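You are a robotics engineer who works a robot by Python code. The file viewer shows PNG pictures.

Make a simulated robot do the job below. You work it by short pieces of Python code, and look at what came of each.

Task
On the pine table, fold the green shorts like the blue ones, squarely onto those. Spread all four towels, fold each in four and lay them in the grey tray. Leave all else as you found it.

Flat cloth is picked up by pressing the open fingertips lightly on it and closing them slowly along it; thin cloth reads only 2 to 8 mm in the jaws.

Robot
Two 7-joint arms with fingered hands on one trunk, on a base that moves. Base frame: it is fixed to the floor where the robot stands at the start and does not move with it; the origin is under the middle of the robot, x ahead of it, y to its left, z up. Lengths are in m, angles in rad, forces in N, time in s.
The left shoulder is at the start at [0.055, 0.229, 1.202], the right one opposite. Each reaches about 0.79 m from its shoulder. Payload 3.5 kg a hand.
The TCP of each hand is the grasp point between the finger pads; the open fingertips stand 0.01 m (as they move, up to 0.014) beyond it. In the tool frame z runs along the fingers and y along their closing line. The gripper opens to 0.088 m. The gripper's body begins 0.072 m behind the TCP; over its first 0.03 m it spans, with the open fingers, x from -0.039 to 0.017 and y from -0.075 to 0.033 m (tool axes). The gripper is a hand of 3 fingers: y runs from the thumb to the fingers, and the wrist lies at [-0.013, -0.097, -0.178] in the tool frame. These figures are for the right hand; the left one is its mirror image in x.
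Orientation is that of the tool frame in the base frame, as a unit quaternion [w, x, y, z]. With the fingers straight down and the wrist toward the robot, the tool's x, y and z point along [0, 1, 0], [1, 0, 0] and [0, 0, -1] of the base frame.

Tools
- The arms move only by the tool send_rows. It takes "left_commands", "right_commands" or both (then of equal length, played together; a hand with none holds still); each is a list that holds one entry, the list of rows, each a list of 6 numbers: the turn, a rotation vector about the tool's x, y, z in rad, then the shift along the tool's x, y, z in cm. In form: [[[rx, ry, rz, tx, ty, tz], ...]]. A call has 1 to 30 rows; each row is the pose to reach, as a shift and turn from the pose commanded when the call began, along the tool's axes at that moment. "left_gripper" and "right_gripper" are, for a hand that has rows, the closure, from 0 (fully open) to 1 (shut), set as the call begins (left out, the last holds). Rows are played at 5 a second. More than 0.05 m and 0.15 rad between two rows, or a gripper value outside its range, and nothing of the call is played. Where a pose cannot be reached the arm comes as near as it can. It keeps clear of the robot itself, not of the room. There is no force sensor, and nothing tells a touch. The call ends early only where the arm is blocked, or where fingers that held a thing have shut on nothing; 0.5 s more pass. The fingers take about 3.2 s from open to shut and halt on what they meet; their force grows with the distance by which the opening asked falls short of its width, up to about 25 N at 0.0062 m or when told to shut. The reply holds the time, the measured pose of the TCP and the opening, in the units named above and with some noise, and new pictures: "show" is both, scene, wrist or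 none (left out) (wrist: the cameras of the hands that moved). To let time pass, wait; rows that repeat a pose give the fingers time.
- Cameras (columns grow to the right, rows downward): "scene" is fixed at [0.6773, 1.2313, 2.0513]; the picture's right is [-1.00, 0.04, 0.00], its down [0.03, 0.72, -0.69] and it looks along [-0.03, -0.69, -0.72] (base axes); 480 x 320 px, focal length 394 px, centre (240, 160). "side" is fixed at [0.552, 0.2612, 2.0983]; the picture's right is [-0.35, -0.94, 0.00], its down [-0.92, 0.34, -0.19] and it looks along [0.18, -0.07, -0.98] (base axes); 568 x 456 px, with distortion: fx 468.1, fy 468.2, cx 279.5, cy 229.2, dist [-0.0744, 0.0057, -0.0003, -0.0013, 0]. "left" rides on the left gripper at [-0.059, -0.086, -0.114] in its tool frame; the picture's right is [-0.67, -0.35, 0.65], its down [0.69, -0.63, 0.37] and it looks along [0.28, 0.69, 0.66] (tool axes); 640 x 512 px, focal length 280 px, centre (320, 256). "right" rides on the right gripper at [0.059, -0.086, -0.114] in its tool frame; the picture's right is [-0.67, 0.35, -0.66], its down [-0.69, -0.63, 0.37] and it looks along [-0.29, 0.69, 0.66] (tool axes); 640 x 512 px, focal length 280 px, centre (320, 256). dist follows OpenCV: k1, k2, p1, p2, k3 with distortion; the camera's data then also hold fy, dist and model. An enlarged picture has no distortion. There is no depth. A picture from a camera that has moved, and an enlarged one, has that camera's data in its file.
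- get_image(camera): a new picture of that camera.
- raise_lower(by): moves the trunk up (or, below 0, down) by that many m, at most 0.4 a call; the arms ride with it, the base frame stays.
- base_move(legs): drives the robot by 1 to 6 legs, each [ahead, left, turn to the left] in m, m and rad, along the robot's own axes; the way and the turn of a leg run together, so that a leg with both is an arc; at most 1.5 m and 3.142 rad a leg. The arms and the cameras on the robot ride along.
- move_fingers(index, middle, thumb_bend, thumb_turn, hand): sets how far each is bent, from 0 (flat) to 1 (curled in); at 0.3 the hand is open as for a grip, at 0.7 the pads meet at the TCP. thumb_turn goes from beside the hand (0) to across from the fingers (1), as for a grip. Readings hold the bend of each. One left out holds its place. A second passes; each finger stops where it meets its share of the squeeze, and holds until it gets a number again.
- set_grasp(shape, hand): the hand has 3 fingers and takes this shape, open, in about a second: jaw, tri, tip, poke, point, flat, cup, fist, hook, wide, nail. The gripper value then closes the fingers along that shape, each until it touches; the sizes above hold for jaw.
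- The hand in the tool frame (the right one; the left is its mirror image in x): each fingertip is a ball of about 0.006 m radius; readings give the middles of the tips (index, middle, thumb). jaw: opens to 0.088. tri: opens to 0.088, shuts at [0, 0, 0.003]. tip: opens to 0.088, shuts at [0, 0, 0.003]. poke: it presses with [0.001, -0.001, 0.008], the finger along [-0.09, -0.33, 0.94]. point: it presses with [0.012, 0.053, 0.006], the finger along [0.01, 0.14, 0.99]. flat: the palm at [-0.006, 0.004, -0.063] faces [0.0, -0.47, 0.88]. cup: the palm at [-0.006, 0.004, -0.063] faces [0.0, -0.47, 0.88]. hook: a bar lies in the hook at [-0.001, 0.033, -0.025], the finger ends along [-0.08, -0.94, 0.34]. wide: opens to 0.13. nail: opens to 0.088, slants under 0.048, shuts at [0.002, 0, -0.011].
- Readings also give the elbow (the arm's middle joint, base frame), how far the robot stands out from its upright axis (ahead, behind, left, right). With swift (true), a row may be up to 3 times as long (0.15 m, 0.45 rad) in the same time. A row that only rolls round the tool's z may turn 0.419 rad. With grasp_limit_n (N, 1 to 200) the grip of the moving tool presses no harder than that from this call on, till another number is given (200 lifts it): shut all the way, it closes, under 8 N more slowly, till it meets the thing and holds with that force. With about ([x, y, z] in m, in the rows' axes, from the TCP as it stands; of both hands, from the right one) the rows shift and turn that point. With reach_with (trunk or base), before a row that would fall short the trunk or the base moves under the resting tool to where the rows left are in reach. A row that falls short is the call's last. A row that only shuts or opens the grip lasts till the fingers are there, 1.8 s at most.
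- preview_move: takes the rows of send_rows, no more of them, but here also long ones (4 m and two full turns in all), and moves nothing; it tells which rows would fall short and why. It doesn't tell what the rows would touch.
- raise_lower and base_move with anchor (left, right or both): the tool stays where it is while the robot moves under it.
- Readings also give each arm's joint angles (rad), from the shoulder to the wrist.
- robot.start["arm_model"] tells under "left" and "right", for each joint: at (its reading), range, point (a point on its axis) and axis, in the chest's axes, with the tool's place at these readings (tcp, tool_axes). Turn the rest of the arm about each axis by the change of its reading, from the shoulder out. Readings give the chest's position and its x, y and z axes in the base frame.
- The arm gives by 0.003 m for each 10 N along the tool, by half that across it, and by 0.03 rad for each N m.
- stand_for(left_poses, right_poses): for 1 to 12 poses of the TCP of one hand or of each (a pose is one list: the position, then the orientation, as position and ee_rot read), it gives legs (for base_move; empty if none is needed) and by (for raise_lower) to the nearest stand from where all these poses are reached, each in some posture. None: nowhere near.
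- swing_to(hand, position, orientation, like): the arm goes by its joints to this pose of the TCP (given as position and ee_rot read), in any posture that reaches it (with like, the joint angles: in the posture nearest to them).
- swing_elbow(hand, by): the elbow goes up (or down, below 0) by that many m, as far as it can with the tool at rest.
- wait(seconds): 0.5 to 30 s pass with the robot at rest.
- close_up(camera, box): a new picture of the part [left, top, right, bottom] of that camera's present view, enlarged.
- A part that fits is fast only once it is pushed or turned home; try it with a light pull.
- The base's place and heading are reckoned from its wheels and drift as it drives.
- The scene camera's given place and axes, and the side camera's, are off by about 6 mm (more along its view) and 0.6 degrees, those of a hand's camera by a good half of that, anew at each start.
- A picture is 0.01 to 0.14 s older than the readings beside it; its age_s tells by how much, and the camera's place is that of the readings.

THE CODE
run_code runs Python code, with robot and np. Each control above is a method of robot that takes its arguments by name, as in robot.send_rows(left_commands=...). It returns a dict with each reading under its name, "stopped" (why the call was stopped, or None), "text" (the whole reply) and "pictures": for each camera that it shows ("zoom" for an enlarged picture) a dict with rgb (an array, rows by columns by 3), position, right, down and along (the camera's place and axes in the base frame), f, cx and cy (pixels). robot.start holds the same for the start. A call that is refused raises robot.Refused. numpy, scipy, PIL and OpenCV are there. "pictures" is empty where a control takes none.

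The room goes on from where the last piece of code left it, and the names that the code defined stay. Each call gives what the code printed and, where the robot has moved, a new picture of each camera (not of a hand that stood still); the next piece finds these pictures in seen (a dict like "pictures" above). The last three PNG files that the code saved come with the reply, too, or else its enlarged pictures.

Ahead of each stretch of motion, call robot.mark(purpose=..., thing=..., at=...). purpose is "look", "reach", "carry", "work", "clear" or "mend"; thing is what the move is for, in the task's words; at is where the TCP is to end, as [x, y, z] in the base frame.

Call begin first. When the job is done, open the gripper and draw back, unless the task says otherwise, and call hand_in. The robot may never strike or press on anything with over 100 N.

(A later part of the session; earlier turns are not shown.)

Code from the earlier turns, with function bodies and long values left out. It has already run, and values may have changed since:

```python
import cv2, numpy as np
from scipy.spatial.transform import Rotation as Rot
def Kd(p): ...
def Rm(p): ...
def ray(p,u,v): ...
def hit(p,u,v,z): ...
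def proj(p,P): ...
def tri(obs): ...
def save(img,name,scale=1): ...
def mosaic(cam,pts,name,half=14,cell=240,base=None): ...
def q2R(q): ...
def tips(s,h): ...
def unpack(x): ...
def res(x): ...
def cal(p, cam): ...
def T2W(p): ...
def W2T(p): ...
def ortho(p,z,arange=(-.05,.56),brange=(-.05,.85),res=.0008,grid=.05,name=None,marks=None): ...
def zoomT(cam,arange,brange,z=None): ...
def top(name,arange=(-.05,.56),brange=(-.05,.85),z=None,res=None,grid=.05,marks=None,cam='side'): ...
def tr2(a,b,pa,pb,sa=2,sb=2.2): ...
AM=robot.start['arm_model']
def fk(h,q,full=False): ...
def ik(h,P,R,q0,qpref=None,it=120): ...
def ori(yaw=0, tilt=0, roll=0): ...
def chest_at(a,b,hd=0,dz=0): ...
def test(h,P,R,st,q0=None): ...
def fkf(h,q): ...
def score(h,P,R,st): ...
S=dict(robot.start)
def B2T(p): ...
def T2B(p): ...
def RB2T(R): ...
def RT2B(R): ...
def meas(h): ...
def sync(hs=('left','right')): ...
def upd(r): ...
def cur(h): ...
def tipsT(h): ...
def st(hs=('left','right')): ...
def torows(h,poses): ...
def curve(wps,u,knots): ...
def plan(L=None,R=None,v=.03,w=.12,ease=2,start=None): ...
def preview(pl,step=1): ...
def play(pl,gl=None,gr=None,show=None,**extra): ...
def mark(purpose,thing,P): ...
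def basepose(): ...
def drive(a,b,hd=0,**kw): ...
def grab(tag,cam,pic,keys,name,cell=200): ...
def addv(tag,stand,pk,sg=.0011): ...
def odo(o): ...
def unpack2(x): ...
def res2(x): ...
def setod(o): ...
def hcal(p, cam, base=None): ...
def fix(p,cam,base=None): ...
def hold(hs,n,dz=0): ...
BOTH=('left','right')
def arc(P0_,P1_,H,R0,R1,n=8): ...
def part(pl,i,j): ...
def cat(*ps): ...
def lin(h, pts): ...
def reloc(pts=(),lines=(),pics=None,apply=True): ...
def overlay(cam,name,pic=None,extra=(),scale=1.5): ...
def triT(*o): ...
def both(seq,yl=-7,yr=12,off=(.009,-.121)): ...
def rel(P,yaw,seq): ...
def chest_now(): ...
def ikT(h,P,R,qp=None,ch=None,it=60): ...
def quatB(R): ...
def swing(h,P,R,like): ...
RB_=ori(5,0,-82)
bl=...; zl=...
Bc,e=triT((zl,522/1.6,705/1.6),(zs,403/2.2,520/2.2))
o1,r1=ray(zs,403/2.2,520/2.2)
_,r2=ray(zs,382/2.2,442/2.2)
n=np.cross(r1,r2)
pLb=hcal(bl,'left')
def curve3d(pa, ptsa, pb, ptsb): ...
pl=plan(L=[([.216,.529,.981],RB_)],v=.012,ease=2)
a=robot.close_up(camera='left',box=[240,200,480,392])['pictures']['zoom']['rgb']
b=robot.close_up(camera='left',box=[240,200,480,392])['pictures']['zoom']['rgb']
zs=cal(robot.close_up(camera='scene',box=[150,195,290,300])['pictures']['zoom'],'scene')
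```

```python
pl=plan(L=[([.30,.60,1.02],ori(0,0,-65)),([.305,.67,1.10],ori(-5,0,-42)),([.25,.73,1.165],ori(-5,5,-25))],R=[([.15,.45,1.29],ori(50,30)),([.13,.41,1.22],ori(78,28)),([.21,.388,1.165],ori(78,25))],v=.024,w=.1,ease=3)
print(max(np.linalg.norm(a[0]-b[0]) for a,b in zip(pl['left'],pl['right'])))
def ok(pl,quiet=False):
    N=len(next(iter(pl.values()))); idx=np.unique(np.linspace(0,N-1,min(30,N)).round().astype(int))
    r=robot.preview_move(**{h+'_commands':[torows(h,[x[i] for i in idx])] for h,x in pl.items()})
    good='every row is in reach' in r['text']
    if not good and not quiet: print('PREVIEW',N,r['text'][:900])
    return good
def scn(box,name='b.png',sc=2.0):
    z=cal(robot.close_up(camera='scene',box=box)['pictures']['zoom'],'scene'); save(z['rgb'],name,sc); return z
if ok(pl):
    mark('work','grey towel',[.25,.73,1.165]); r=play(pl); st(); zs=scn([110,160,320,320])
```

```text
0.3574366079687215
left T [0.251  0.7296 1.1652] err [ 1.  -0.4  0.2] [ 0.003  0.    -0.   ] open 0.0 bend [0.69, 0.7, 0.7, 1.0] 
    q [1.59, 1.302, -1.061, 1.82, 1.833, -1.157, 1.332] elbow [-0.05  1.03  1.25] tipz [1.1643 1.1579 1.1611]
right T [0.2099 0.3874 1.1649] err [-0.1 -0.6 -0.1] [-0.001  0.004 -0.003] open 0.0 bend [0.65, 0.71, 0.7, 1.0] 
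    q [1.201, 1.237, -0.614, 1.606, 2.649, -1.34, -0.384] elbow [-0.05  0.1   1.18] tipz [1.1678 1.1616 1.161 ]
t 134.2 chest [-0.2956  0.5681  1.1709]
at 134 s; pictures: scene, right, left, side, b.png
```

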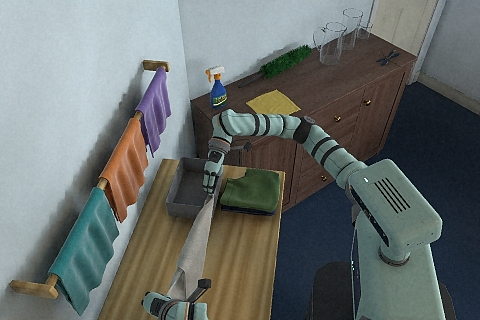

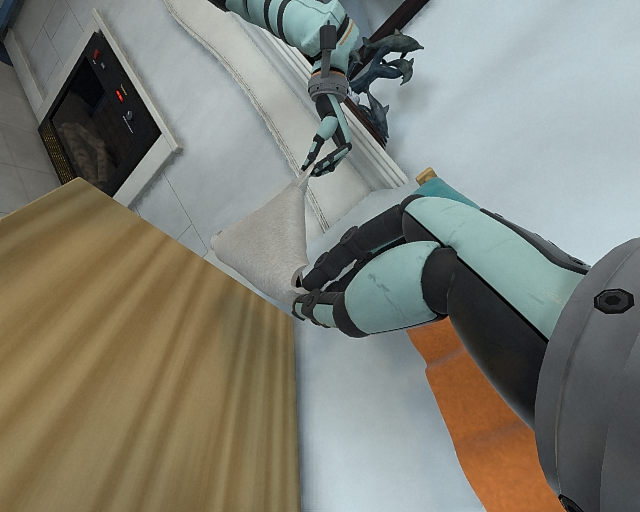

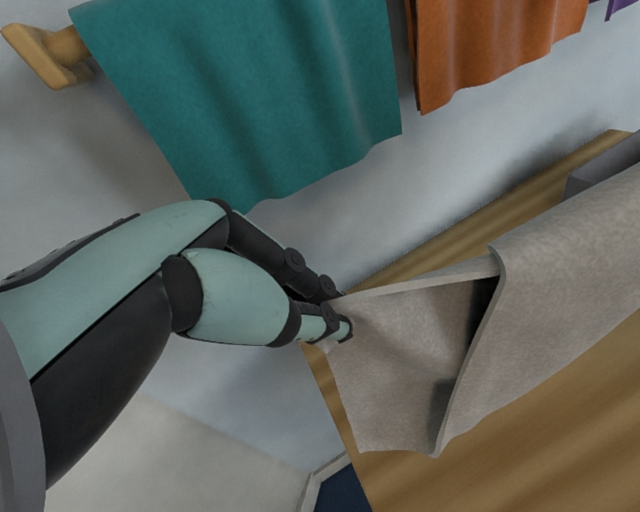

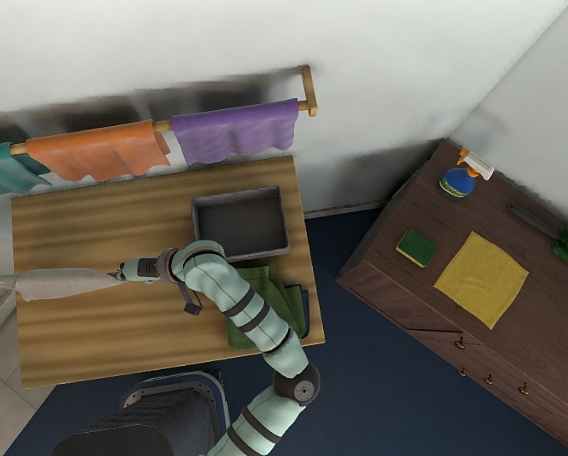

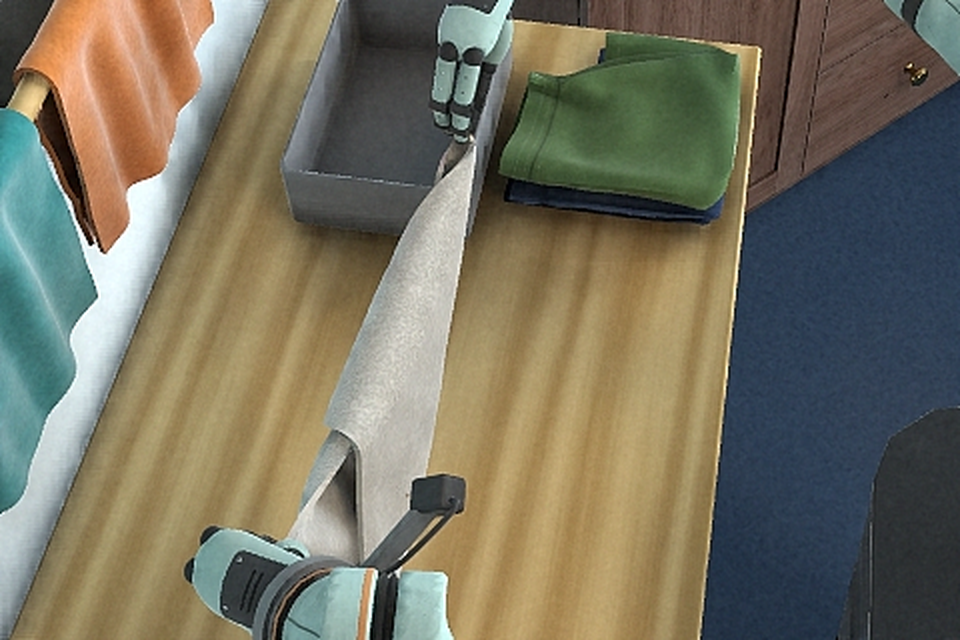

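```python
Rb=lambda deg: Rot.from_euler('y',deg,degrees=True).as_matrix()
pl=plan(L=[([.25,.71,1.27],ori(-5,12,-15)),([.25,.62,1.375],ori(-5,25,0))],R=[([.20,.40,1.12],Rb(-15)@ori(72,25)),([.20,.46,1.08],Rb(-30)@ori(65,25))],v=.035,w=.12,ease=2)
print(max(np.linalg.norm(a[0]-b[0]) for a,b in zip(pl['left'],pl['right'])))
if ok(pl):
    mark('mend','grey towel',[.25,.62,1.375]); r=play(pl); st(); zs=scn([110,160,320,320])
```

```text
0.3486878649006862
left T [0.2513 0.6191 1.3749] err [ 1.3 -0.9 -0.1] [-0.001  0.001 -0.001] open 0.0 bend [0.69, 0.7, 0.7, 1.0] 
    q [2.224, 0.883, -1.196, 1.494, 1.742, -1.707, 1.573] elbow [-0.02  0.89  1.38] tipz [1.3718 1.3722 1.3675]
right T [0.1997 0.4583 1.0801] err [-0.3 -1.7  0.1] [-0.001  0.003 -0.002] open 0.0 bend [0.65, 0.71, 0.7, 1.0] 
    q [0.838, 1.206, -0.623, 2.149, 1.388, -0.473, -0.199] elbow [-0.08  0.08  1.11] tipz [1.083  1.0822 1.0771]
t 137.8 chest [-0.2965  0.5673  1.172 ]
at 138 s; pictures: scene, right, left, side, b.png
```

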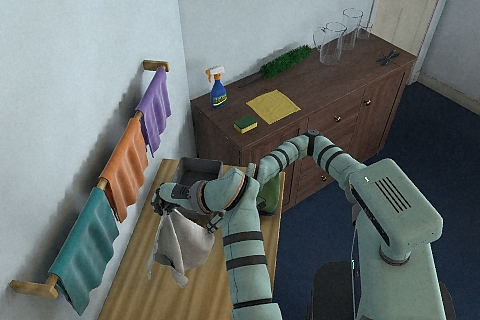

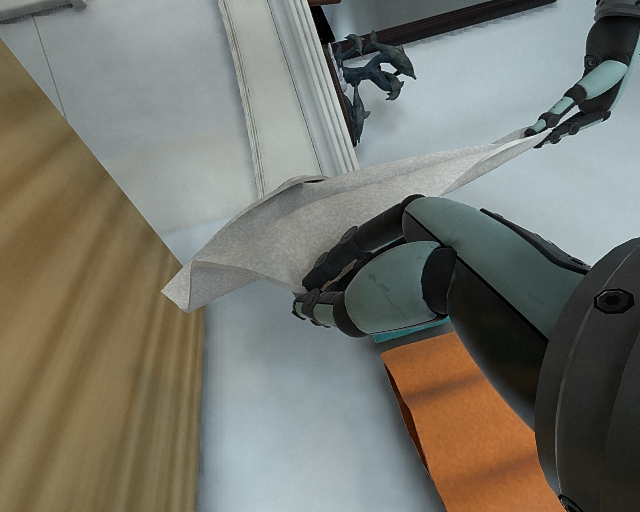

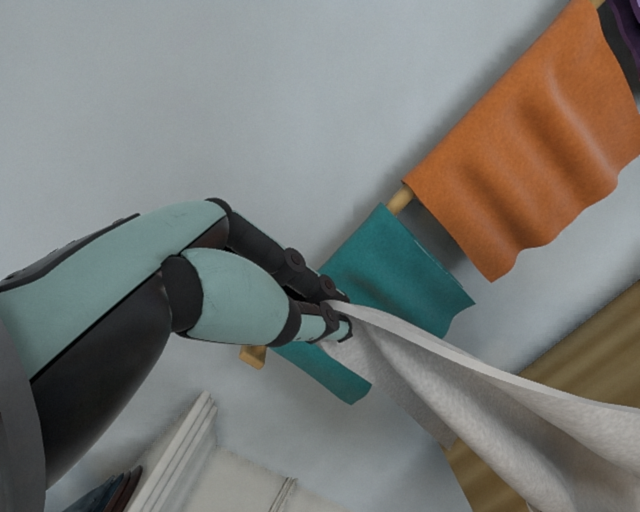

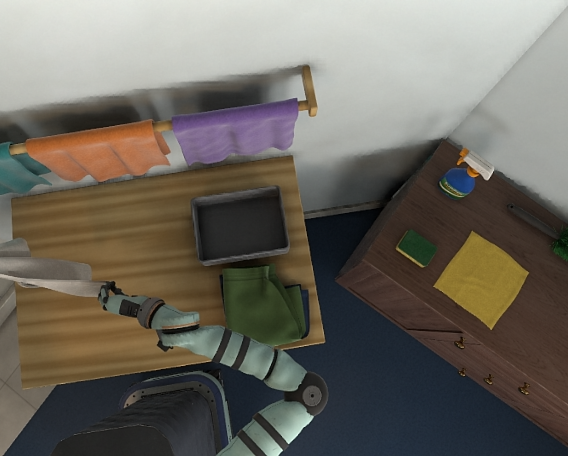

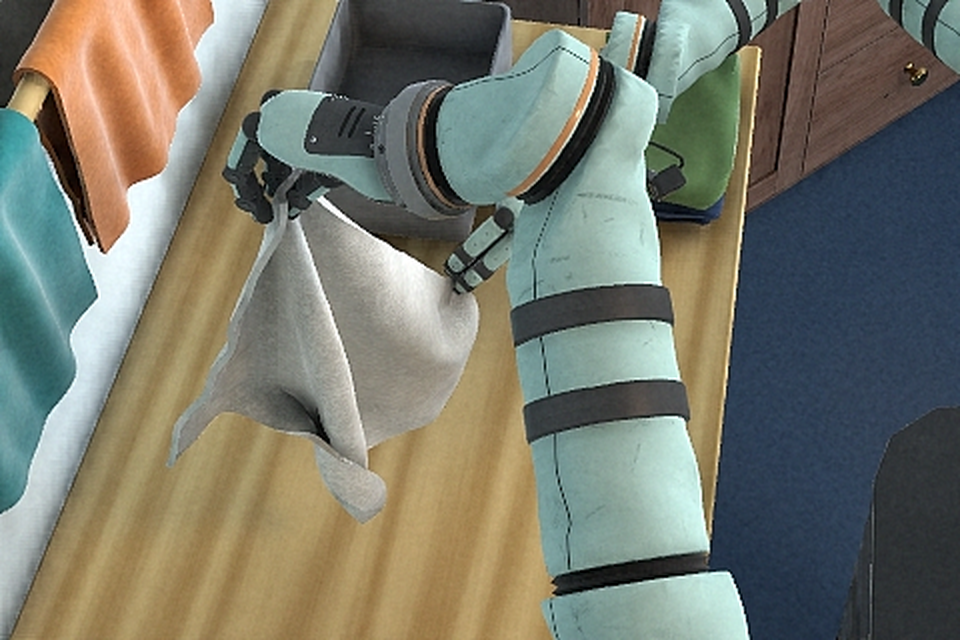

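```python
pl=plan(L=[([.27,.71,1.26],ori(-5,25,-10)),([.33,.73,1.135],ori(-5,28,-18))],R=[([.23,.405,1.11],Rb(-30)@ori(70,25)),([.33,.385,1.135],Rb(-25)@ori(75,22))],v=.03,w=.12,ease=3)
print(max(np.linalg.norm(a[0]-b[0]) for a,b in zip(pl['left'],pl['right'])))
if ok(pl):
    mark('work','grey towel',[.33,.73,1.135]); r=play(pl); st(); zs=scn([90,160,300,320])
    save(robot.close_up(camera='right',box=[170,130,410,400])['pictures']['zoom']['rgb'],'a.png',1.3)
```

```text
0.345
left T [0.3315 0.7299 1.1358] err [ 1.5 -0.1  0.8] [0.002 0.    0.005] open 0.0 bend [0.69, 0.7, 0.7, 1.0] 
    q [1.468, 1.199, -1.114, 1.785, 1.073, -0.838, 1.442] elbow [-0.03  1.02  1.21] tipz [1.1349 1.1311 1.1284]
right T [0.3301 0.384  1.1348] err [ 0.1 -1.  -0.2] [-0.001 -0.006 -0.004] open 0.0 bend [0.65, 0.71, 0.7, 1.0] 
    q [1.201, 1.019, -0.595, 1.33, 2.358, -1.143, -0.89] elbow [-0.01  0.14  1.14] tipz [1.1361 1.136  1.1319]
t 144.9 chest [-0.2951  0.5682  1.1706]
at 146 s; pictures: scene, right, left, side, b.png, a.png
```

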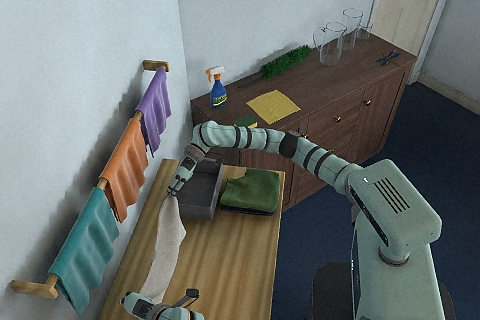

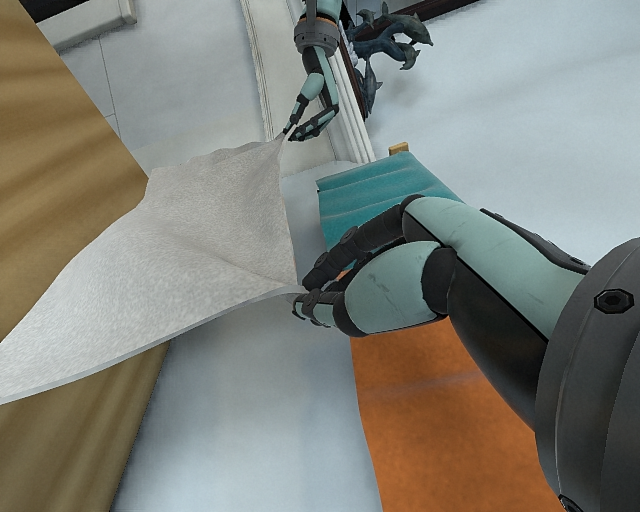

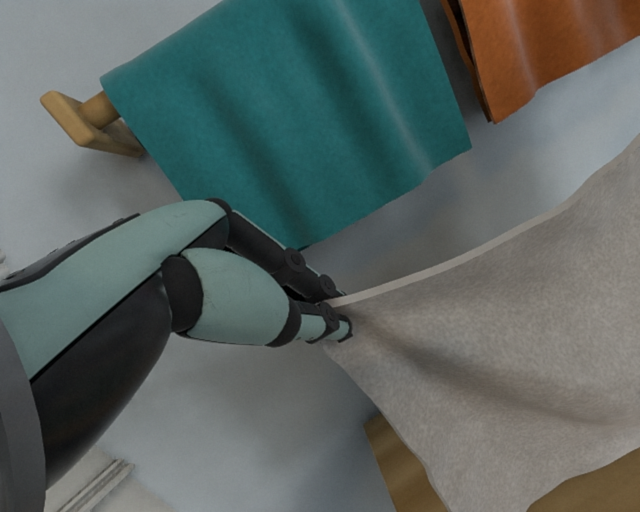

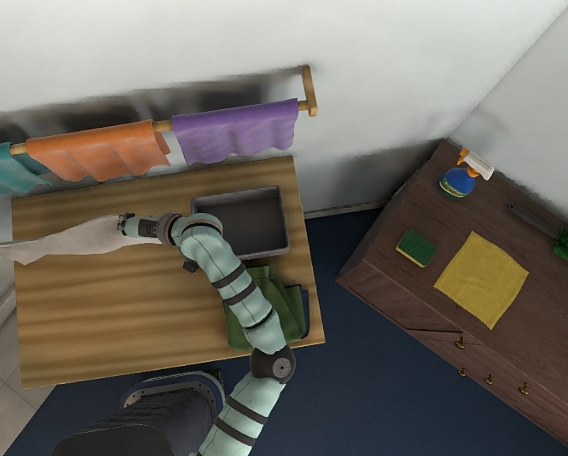

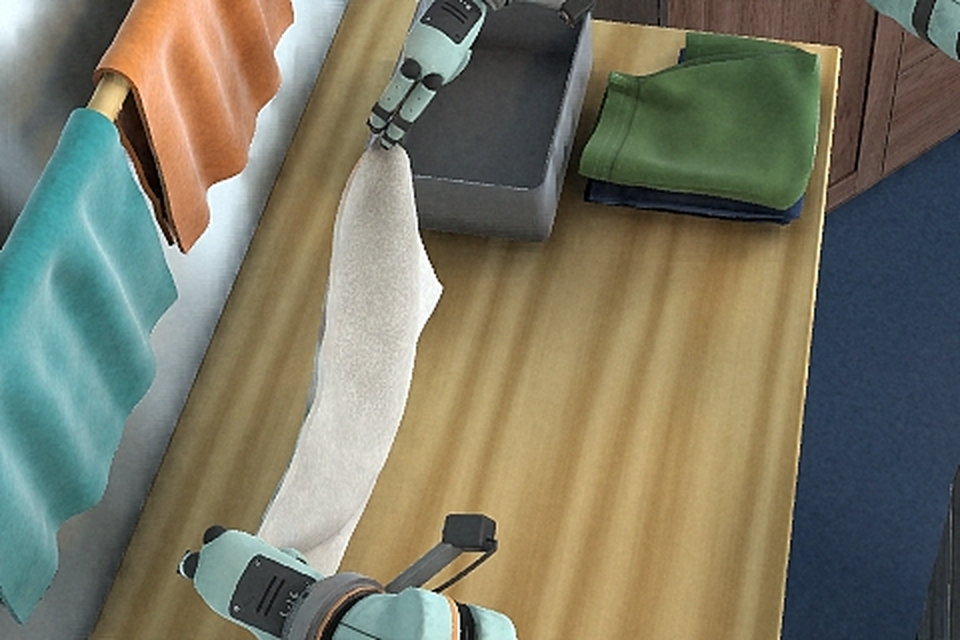

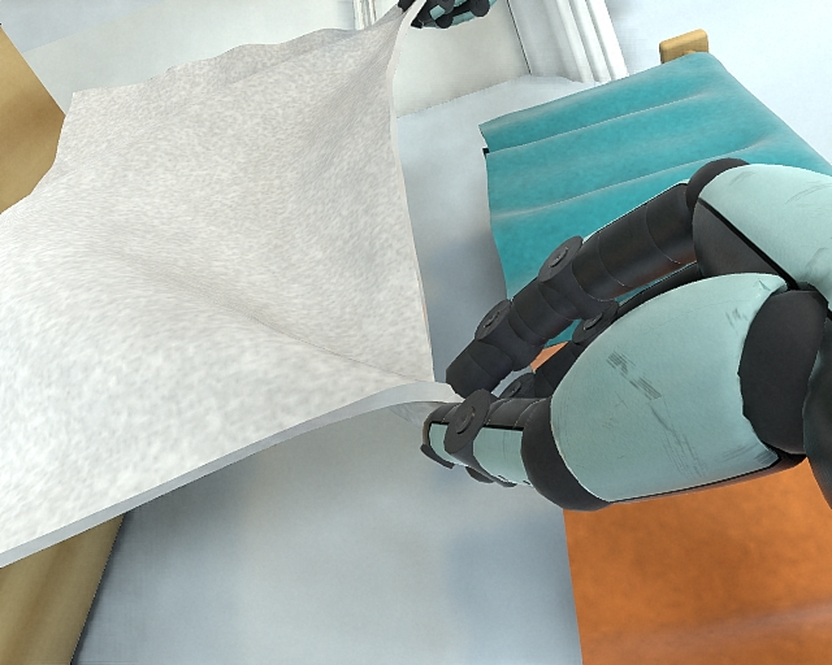

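```python
def LR(a,z,s): return ([a,.731,z],ori(-5,28-4*s,-18+4*s)),([a,.383,z],Rb(-25+10*s)@ori(75+8*s,22-12*s))
w=[LR(.35,1.112,0),LR(.295,1.072,.2),LR(.19,.975,.65),LR(.118,.89,1)]
pl=plan(L=[x[0] for x in w],R=[x[1] for x in w],v=.022,w=.1,ease=3)
if ok(pl):
    mark('work','grey towel',[.118,.731,.89]); r=play(pl); st(); top('t0.png',(-.05,.52),(.25,.85)); zs=scn([90,200,300,320])
```

```text
left T [0.1188 0.7305 0.891 ] err [ 0.8 -0.5  1. ] [ 0.    -0.002 -0.004] open 0.0 bend [0.69, 0.7, 0.7, 1.0] 
    q [0.651, 1.203, -1.126, 2.393, 0.154, -1.182, 2.032] elbow [-0.13  1.07  1.07] tipz [0.8894 0.8864 0.884 ]
right T [0.1173 0.3823 0.8901] err [-0.7 -0.7  0.1] [-0.003  0.004 -0.005] open 0.0 bend [0.65, 0.71, 0.7, 1.0] 
    q [0.618, 1.293, -0.789, 2.068, 1.895, -0.723, -0.775] elbow [-0.13  0.06  1.1 ] tipz [0.8887 0.8888 0.8877]
t 151.0 chest [-0.2975  0.5681  1.1718]
at 151 s; pictures: scene, right, left, side, t0.png, b.png
```

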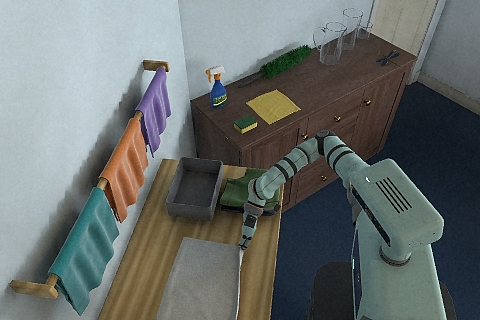

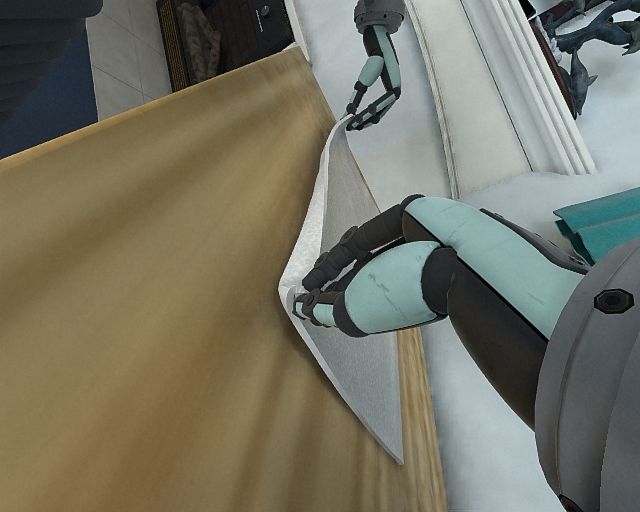

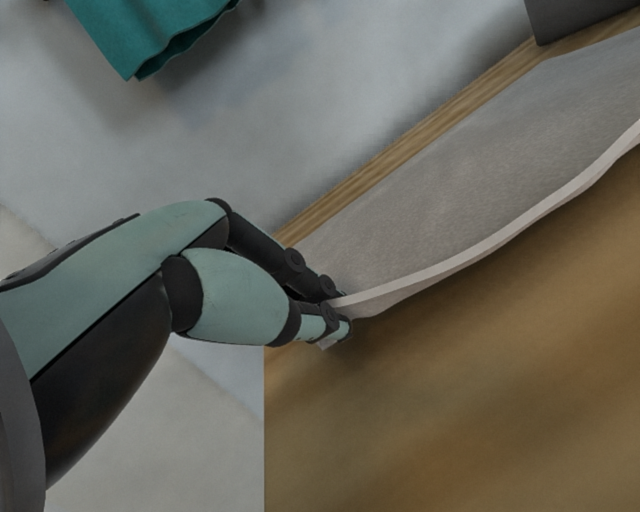

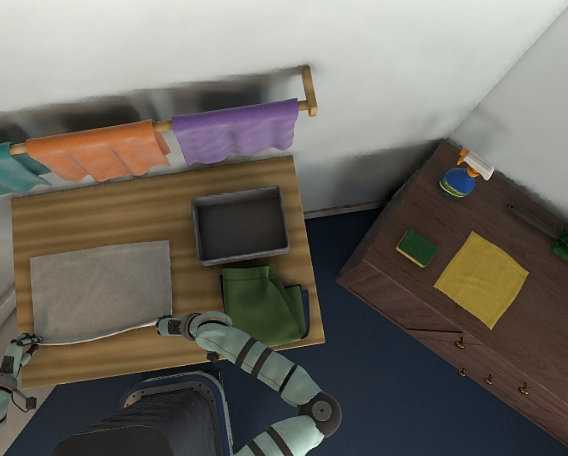

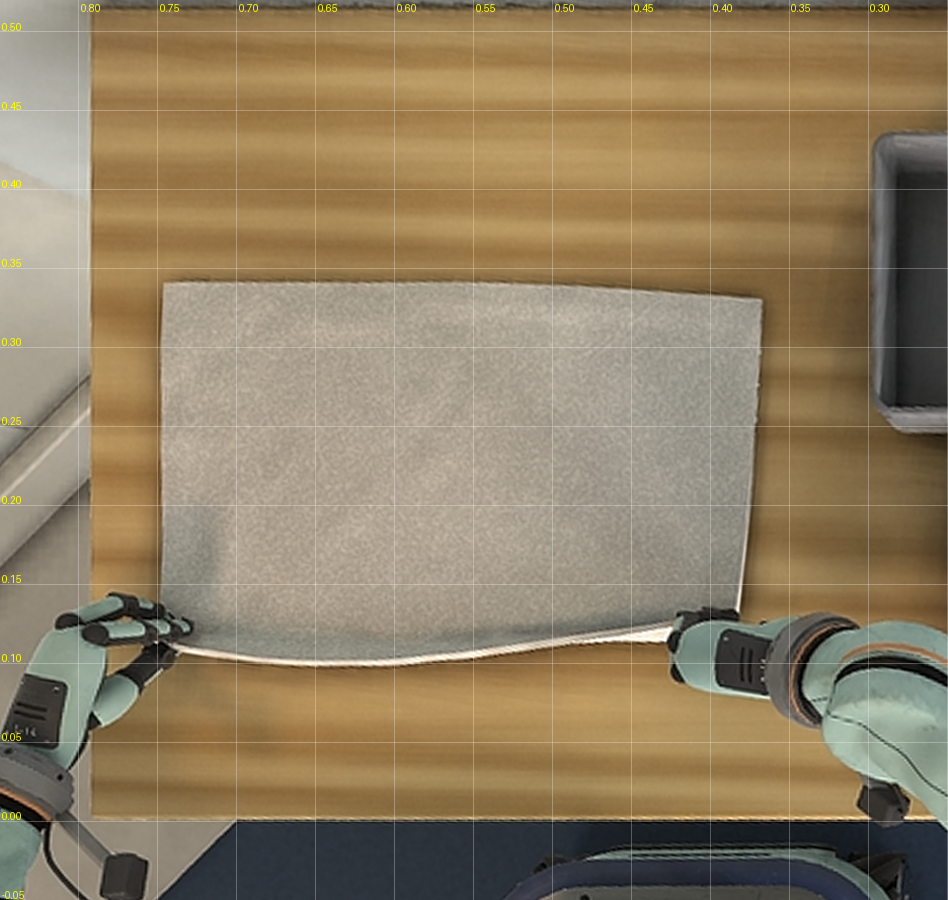

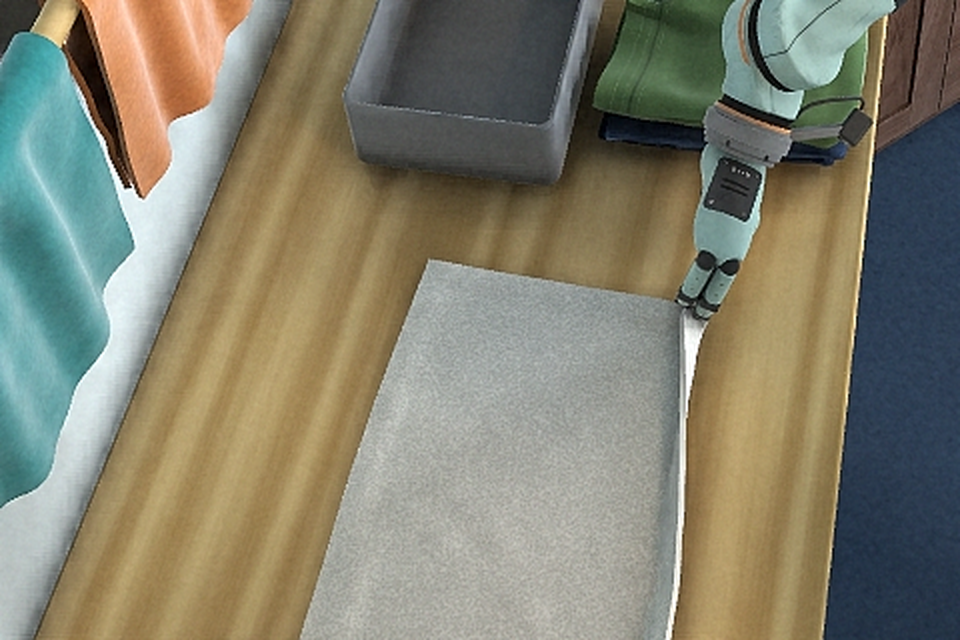

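```python
RLe=ori(-8,12,-14); RRe=Rb(-12)@ori(85,8)
pl=plan(L=[([.095,.733,.884],RLe)],R=[([.095,.379,.884],RRe)],v=.01,w=.06,ease=1); r=play(pl)
mark('clear','grey towel',[.085,.745,.94])
d=[(0,0,.001),(0,0,.002),(-.001,.001,.003),(-.003,.003,.005),(-.006,.006,.008),(-.009,.009,.014),(-.011,.011,.026),(-.011,.011,.045)]
pl={'left':lin('left',[([a,b,z],None) for a,b,z in d]),'right':lin('right',[([a,-b,z],None) for a,b,z in d])}
r=play(pl,gl=.5,gr=.5); st(); pt=top('t0.png',(-.05,.52),(.25,.85))
```

```text
left T [0.0838 0.7443 0.9303] err [-0.2  0.3  1.3] [0.001 0.003 0.001] open 0.0445 bend [0.49, 0.5, 0.5, 1.0] 
    q [0.243, 0.935, -0.367, 2.515, 0.909, -1.468, 1.386] elbow [-0.19  1.04  0.98] tipz [0.9336 0.9317 0.9211]
right T [0.0831 0.3675 0.9292] err [-0.9 -0.5  0.2] [-0.001 -0.001 -0.005] open 0.0435 bend [0.5, 0.5, 0.51, 1.0] 
    q [0.63, 1.457, -0.74, 2.203, 2.023, -0.78, -0.719] elbow [-0.15  0.04  1.14] tipz [0.9293 0.9321 0.9217]
t 154.7 chest [-0.298   0.5682  1.1711]
at 155 s; pictures: scene, right, left, side, t0.png
```

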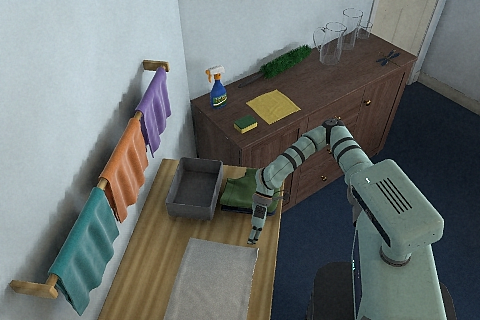

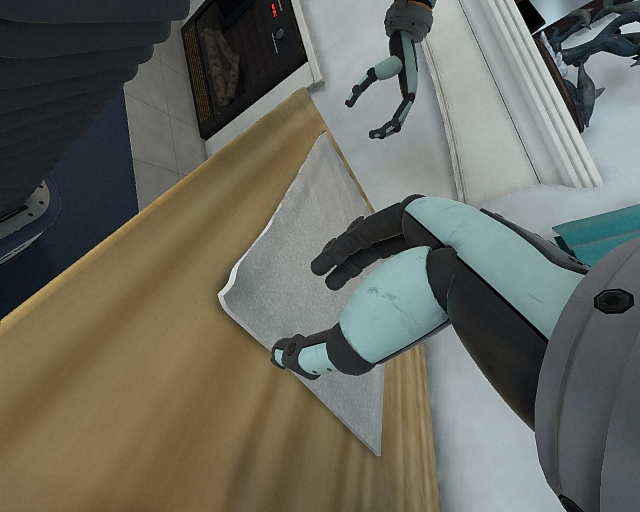

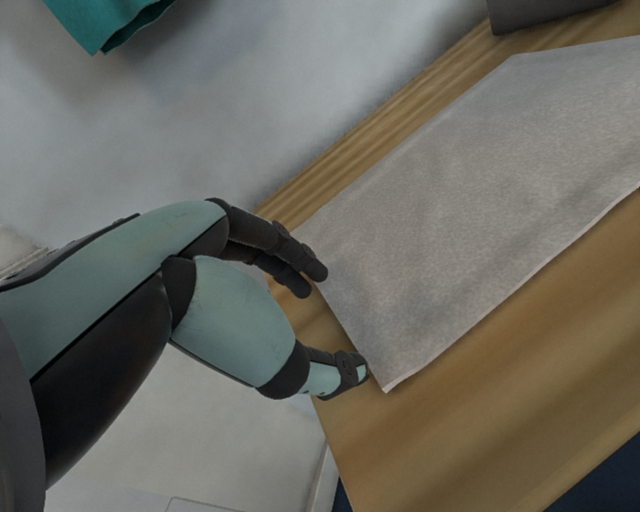

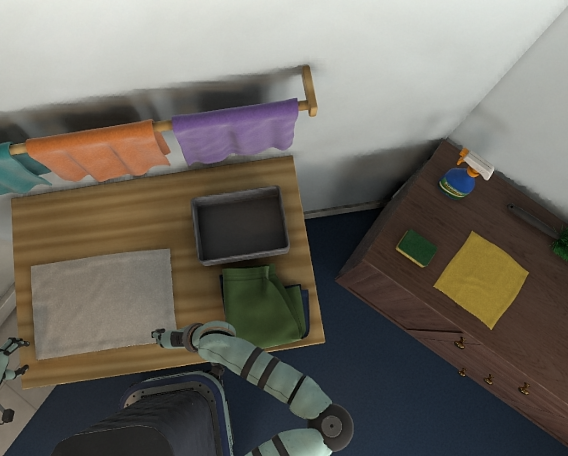

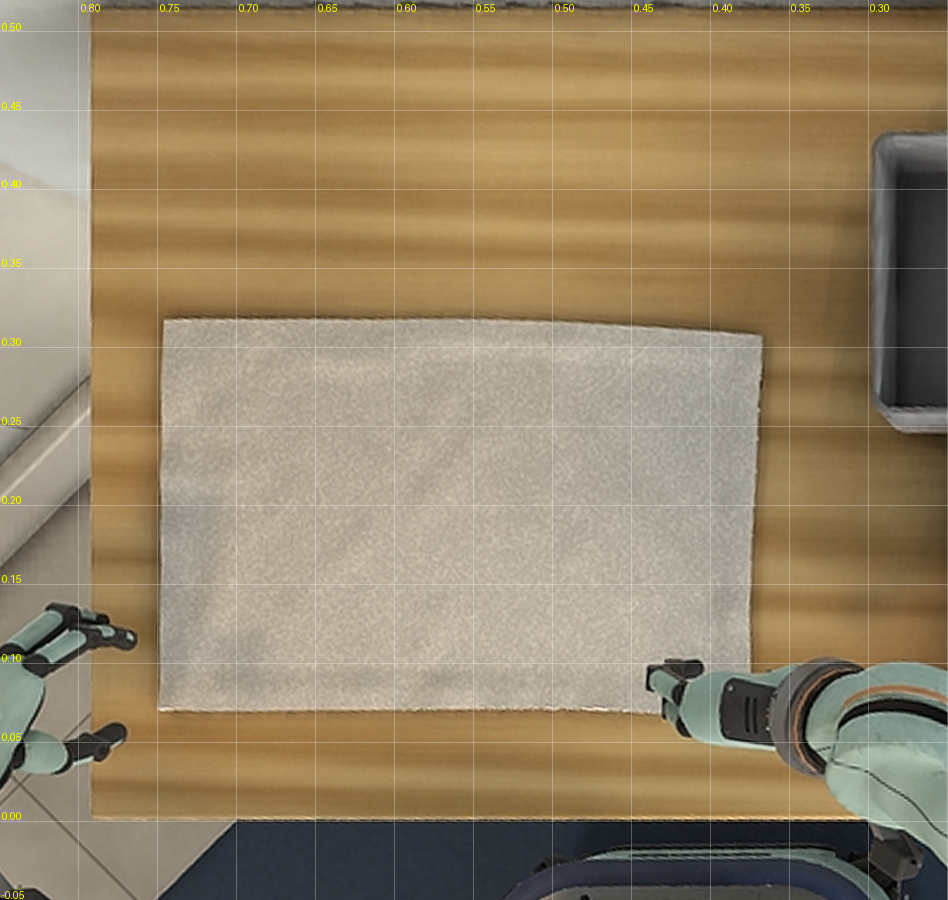

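```python
ZP=0.870
pl=plan(L=[([.19,.68,.955],ori(-45,5,-5)),([.285,.565,.915],ori(-82)),([.293,.5575,ZP],ori(-84))],R=[([.088,.46,.94],ori(86,3)),([.094,.556,.91],ori(86)),([.094,.5625,ZP],ori(86))],v=.028,w=.13,ease=3)
if ok(pl):
    mark('reach','grey towel',[.293,.5575,ZP]); r=play(pl); st()
    r=play(hold(BOTH,7),gl=1,gr=1,grasp_limit_n=10); st(); print(S['left_fingertips'],S['right_fingertips']); top('t0.png',(-.05,.52),(.25,.85))
```

```text
left T [0.294  0.5561 0.8724] err [ 1.  -1.4  2.4] [-0.     0.002  0.003] open 0.0445 bend [0.5, 0.51, 0.49, 1.0] 
    q [1.258, 0.216, -0.675, 0.716, 1.784, -1.431, -0.595] elbow [0.04 0.79 1.07] tipz [0.8686 0.87   0.8694]
right T [0.0933 0.5618 0.8721] err [-0.7 -0.7  2.1] [ 0.002 -0.002 -0.001] open 0.0441 bend [0.5, 0.5, 0.49, 1.0] 
    q [1.091, 0.761, -1.157, 1.929, 1.585, -1.079, 0.093] elbow [0.   0.19 1.07] tipz [0.869  0.8688 0.8692]
t 158.2 chest [-0.297   0.5678  1.1717]
left T [0.2936 0.5557 0.8728] err [ 0.6 -1.8  2.8] [-0.     0.002  0.003] open 0.0 bend [0.67, 0.71, 0.7, 1.0] 
    q [1.26, 0.215, -0.675, 0.712, 1.785, -1.431, -0.595] elbow [0.04 0.79 1.07] tipz [0.8683 0.8699 0.8698]
right T [0.0937 0.5616 0.8724] err [-0.3 -0.9  2.4] [ 0.002 -0.002 -0.001] open 0.0 bend [0.7, 0.71, 0.68, 1.0] 
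    q [1.093, 0.761, -1.157, 1.927, 1.588, -1.079, 0.089] elbow [0.   0.19 1.07] tipz [0.87   0.8698 0.8699]
t 161.9 chest [-0.2974  0.5678  1.1715]
[[-0.0028, 0.0057, 0.0045], [0.0099, 0.0014, 0.0029], [0.0002, -0.0116, 0.003]] [[0.0056, 0.0012, 0.0024], [-0.01, 0.0024, 0.0026], [-0.0003, -0.0119, 0.0025]]
at 162 s; pictures: scene, right, left, side, t0.png
```

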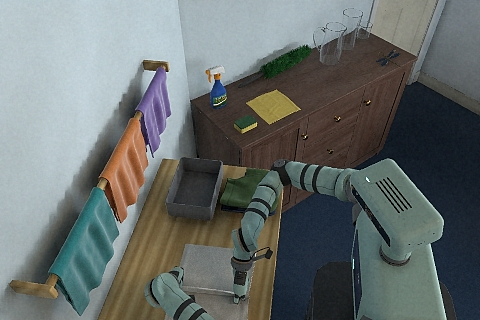

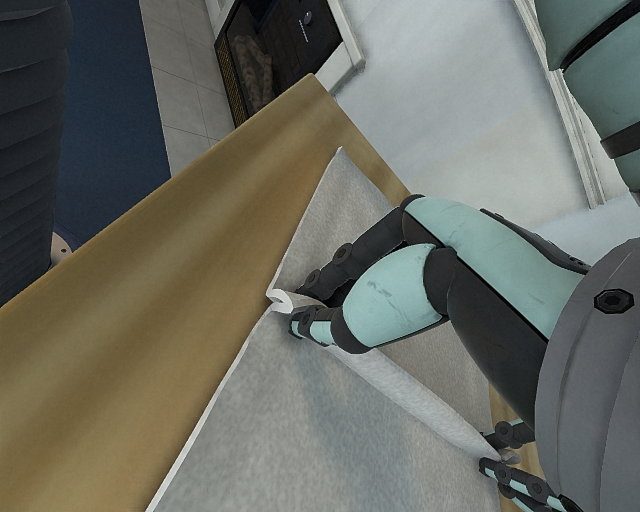

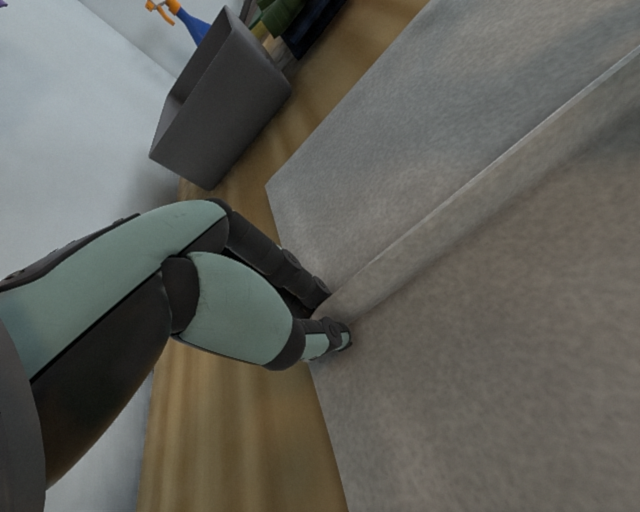

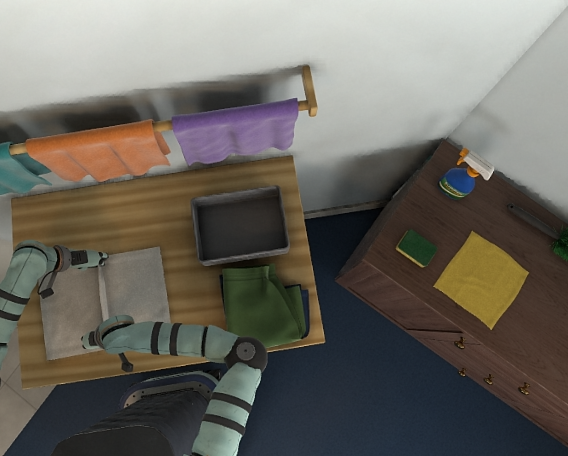

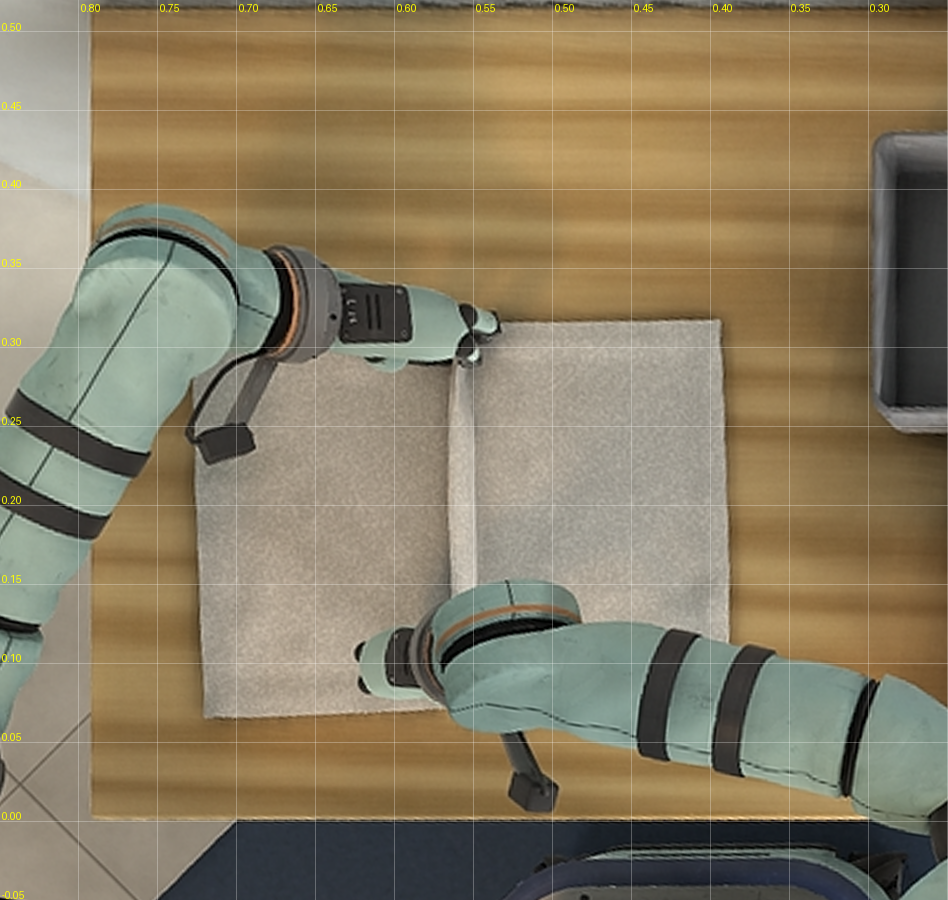

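```python
seq=[(.553,.92,2),(.505,1.025,16),(.445,1.062,34),(.448,1.036,40),(.50,1.016,40),(.59,.947,36),(.655,.888,30)]
pl=plan(L=[([.29,b,z],ori(-84,t)) for b,z,t in seq],R=[([.091,b+.005,z],ori(86,-t)) for b,z,t in seq],v=.022,w=.1,ease=3)
print(len(pl['left']))
if ok(pl):
    mark('work','grey towel',[.29,.655,.888]); r=play(pl); st(); top('t0.png',(-.05,.52),(.25,.85)); zs=scn([130,215,300,320])
```

```text
27
left T [0.2911 0.6547 0.8881] err [ 1.1 -0.3  0.1] [-0.001  0.002 -0.002] open 0.0 bend [0.66, 0.71, 0.7, 1.0] 
    q [0.949, 0.382, -0.26, 0.88, 2.142, -1.569, -0.929] elbow [-0.    0.87  1.  ] tipz [0.8878 0.8873 0.8798]
right T [0.0913 0.6599 0.8879] err [ 0.3 -0.1 -0.1] [-0.005  0.001 -0.002] open 0.0 bend [0.7, 0.71, 0.68, 1.0] 
    q [1.578, 0.234, -1.426, 1.435, 1.908, -1.536, 0.476] elbow [0.06 0.38 1.14] tipz [0.8851 0.8844 0.8917]
t 168.4 chest [-0.2953  0.5694  1.1712]
at 168 s; pictures: scene, right, left, side, t0.png, b.png
```

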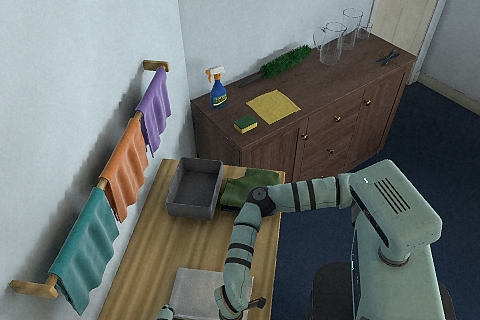

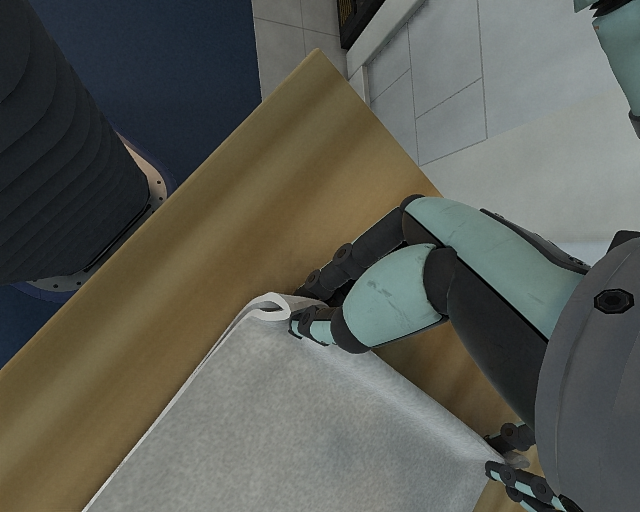

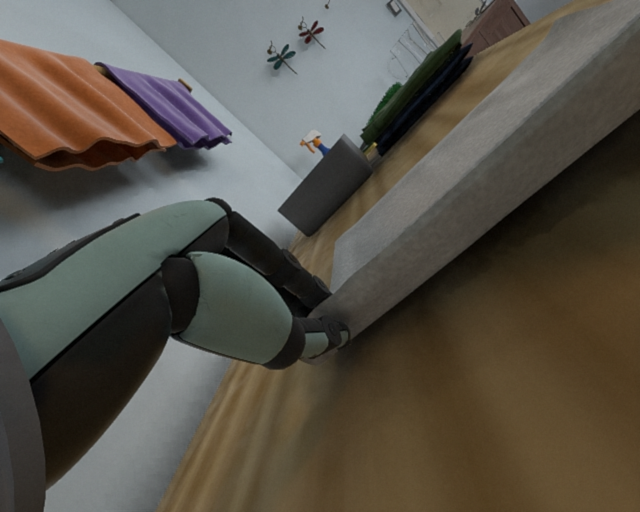

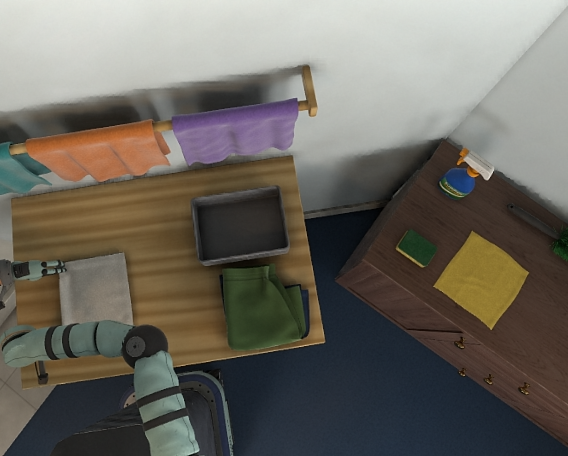

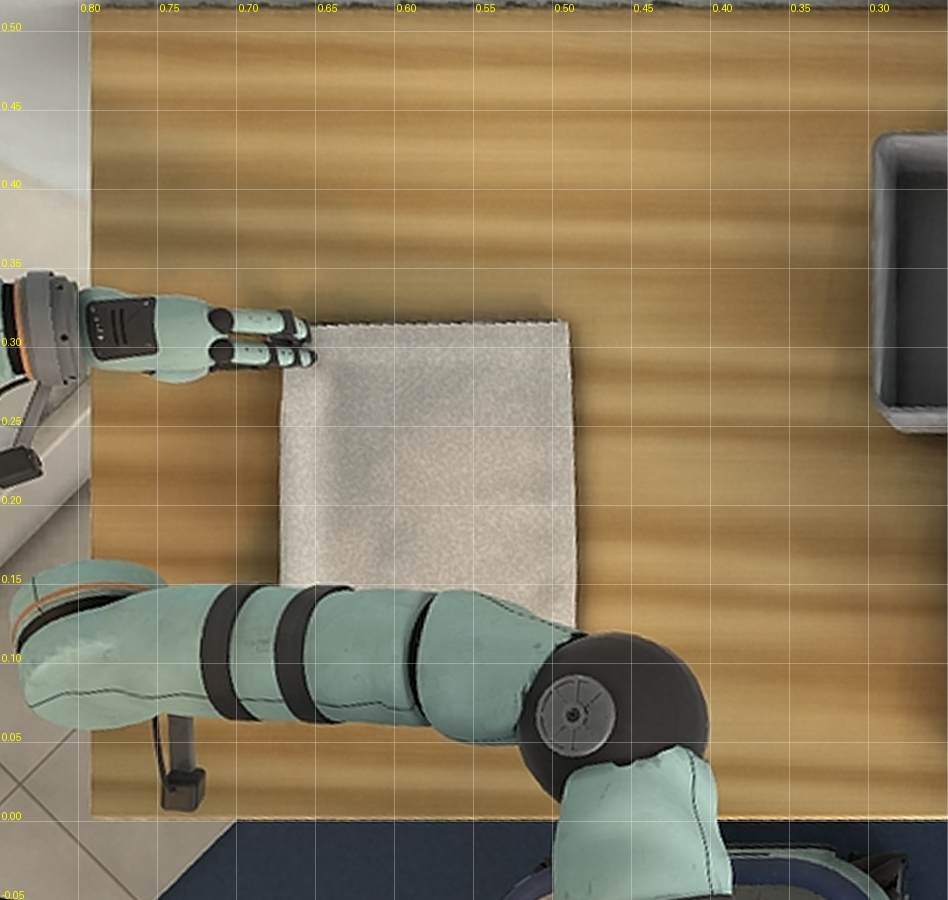

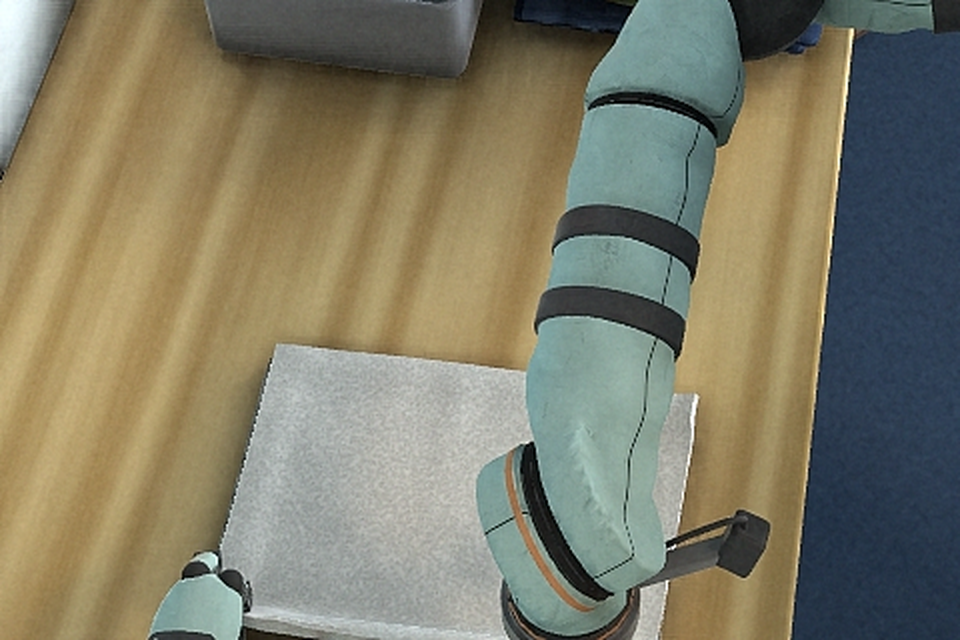

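```python
def simarm(h,poses,q0=None,ch=None):
    c,A=ch or chest_now(); q=np.array(S[h+'_joint angles'] if q0 is None else q0,float); lo,hi=np.array(AM[h]['range']).T; zmin=9;mm=9;emax=0
    for P,R in poses:
        q,e=ik(h,A.T@(np.array(P)-c),A.T@R,q,None,it=12); el=c+A@fk(h,q,True)[2][3]
        zmin=min(zmin,el[2]); mm=min(mm,(q-lo).min(),(hi-q).min()); emax=max(emax,e)
    print(h,'sim q',np.round(q,2),'elbow',np.round(el,2),'min elbow z',round(zmin,2),'limit margin',round(mm,2),'err',round(emax,3)); return q
d=[(0,0,.001),(0,0,.002),(0,.001,.004),(0,.003,.006),(0,.006,.008),(0,.009,.012),(0,.011,.022),(0,.011,.038)]
p1={h:lin(h,[(x,None) for x in d]) for h in BOTH}
p2=plan(L=[([.25,.67,.955],ori(-55,15)),([.191,.65,.93],ori(-10))],R=[([.13,.60,.96],ori(55,-15)),([.191,.506,.93],ori(10))],v=.03,w=.13,ease=2,start={h:x[-1] for h,x in p1.items()})
pl=cat(p1,p2)
for h in BOTH: simarm(h,pl[h])
if ok(pl):
    mark('clear','grey towel',[.29,.666,.926]); r=play(p1,gl=.5,gr=.5)
    mark('reach','grey towel',[.191,.65,ZP]); r=play(p2); st(); top('t0.png',(-.02,.40),(.40,.80),grid=.02)
```

```text
left sim q [ 0.88  0.56 -0.69  1.98  1.15 -1.99  1.54] elbow [-0.02  0.92  1.  ] min elbow z 1.0 limit margin 0.53 err 0.0
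right sim q [ 1.48  0.85 -1.44  1.98  1.22 -1.46  1.89] elbow [0.04 0.2  1.17] min elbow z 1.14 limit margin 0.53 err 0.0
left T [0.1917 0.6499 0.9306] err [ 0.7 -0.1  0.6] [ 0.    -0.003 -0.006] open 0.0437 bend [0.5, 0.5, 0.5, 1.0] 
    q [0.887, 0.578, -0.703, 1.993, 1.157, -1.99, 1.553] elbow [-0.02  0.92  1.  ] tipz [0.9276 0.9264 0.9275]
right T [0.1916 0.5054 0.9297] err [ 0.6 -0.6 -0.3] [-0.    -0.    -0.002] open 0.0437 bend [0.5, 0.5, 0.52, 1.0] 
    q [1.475, 0.852, -1.431, 1.991, 1.223, -1.473, 1.892] elbow [0.03 0.2  1.17] tipz [0.9262 0.9265 0.9268]
t 174.2 chest [-0.2956  0.5683  1.1706]
at 174 s; pictures: scene, right, left, side, t0.png
```

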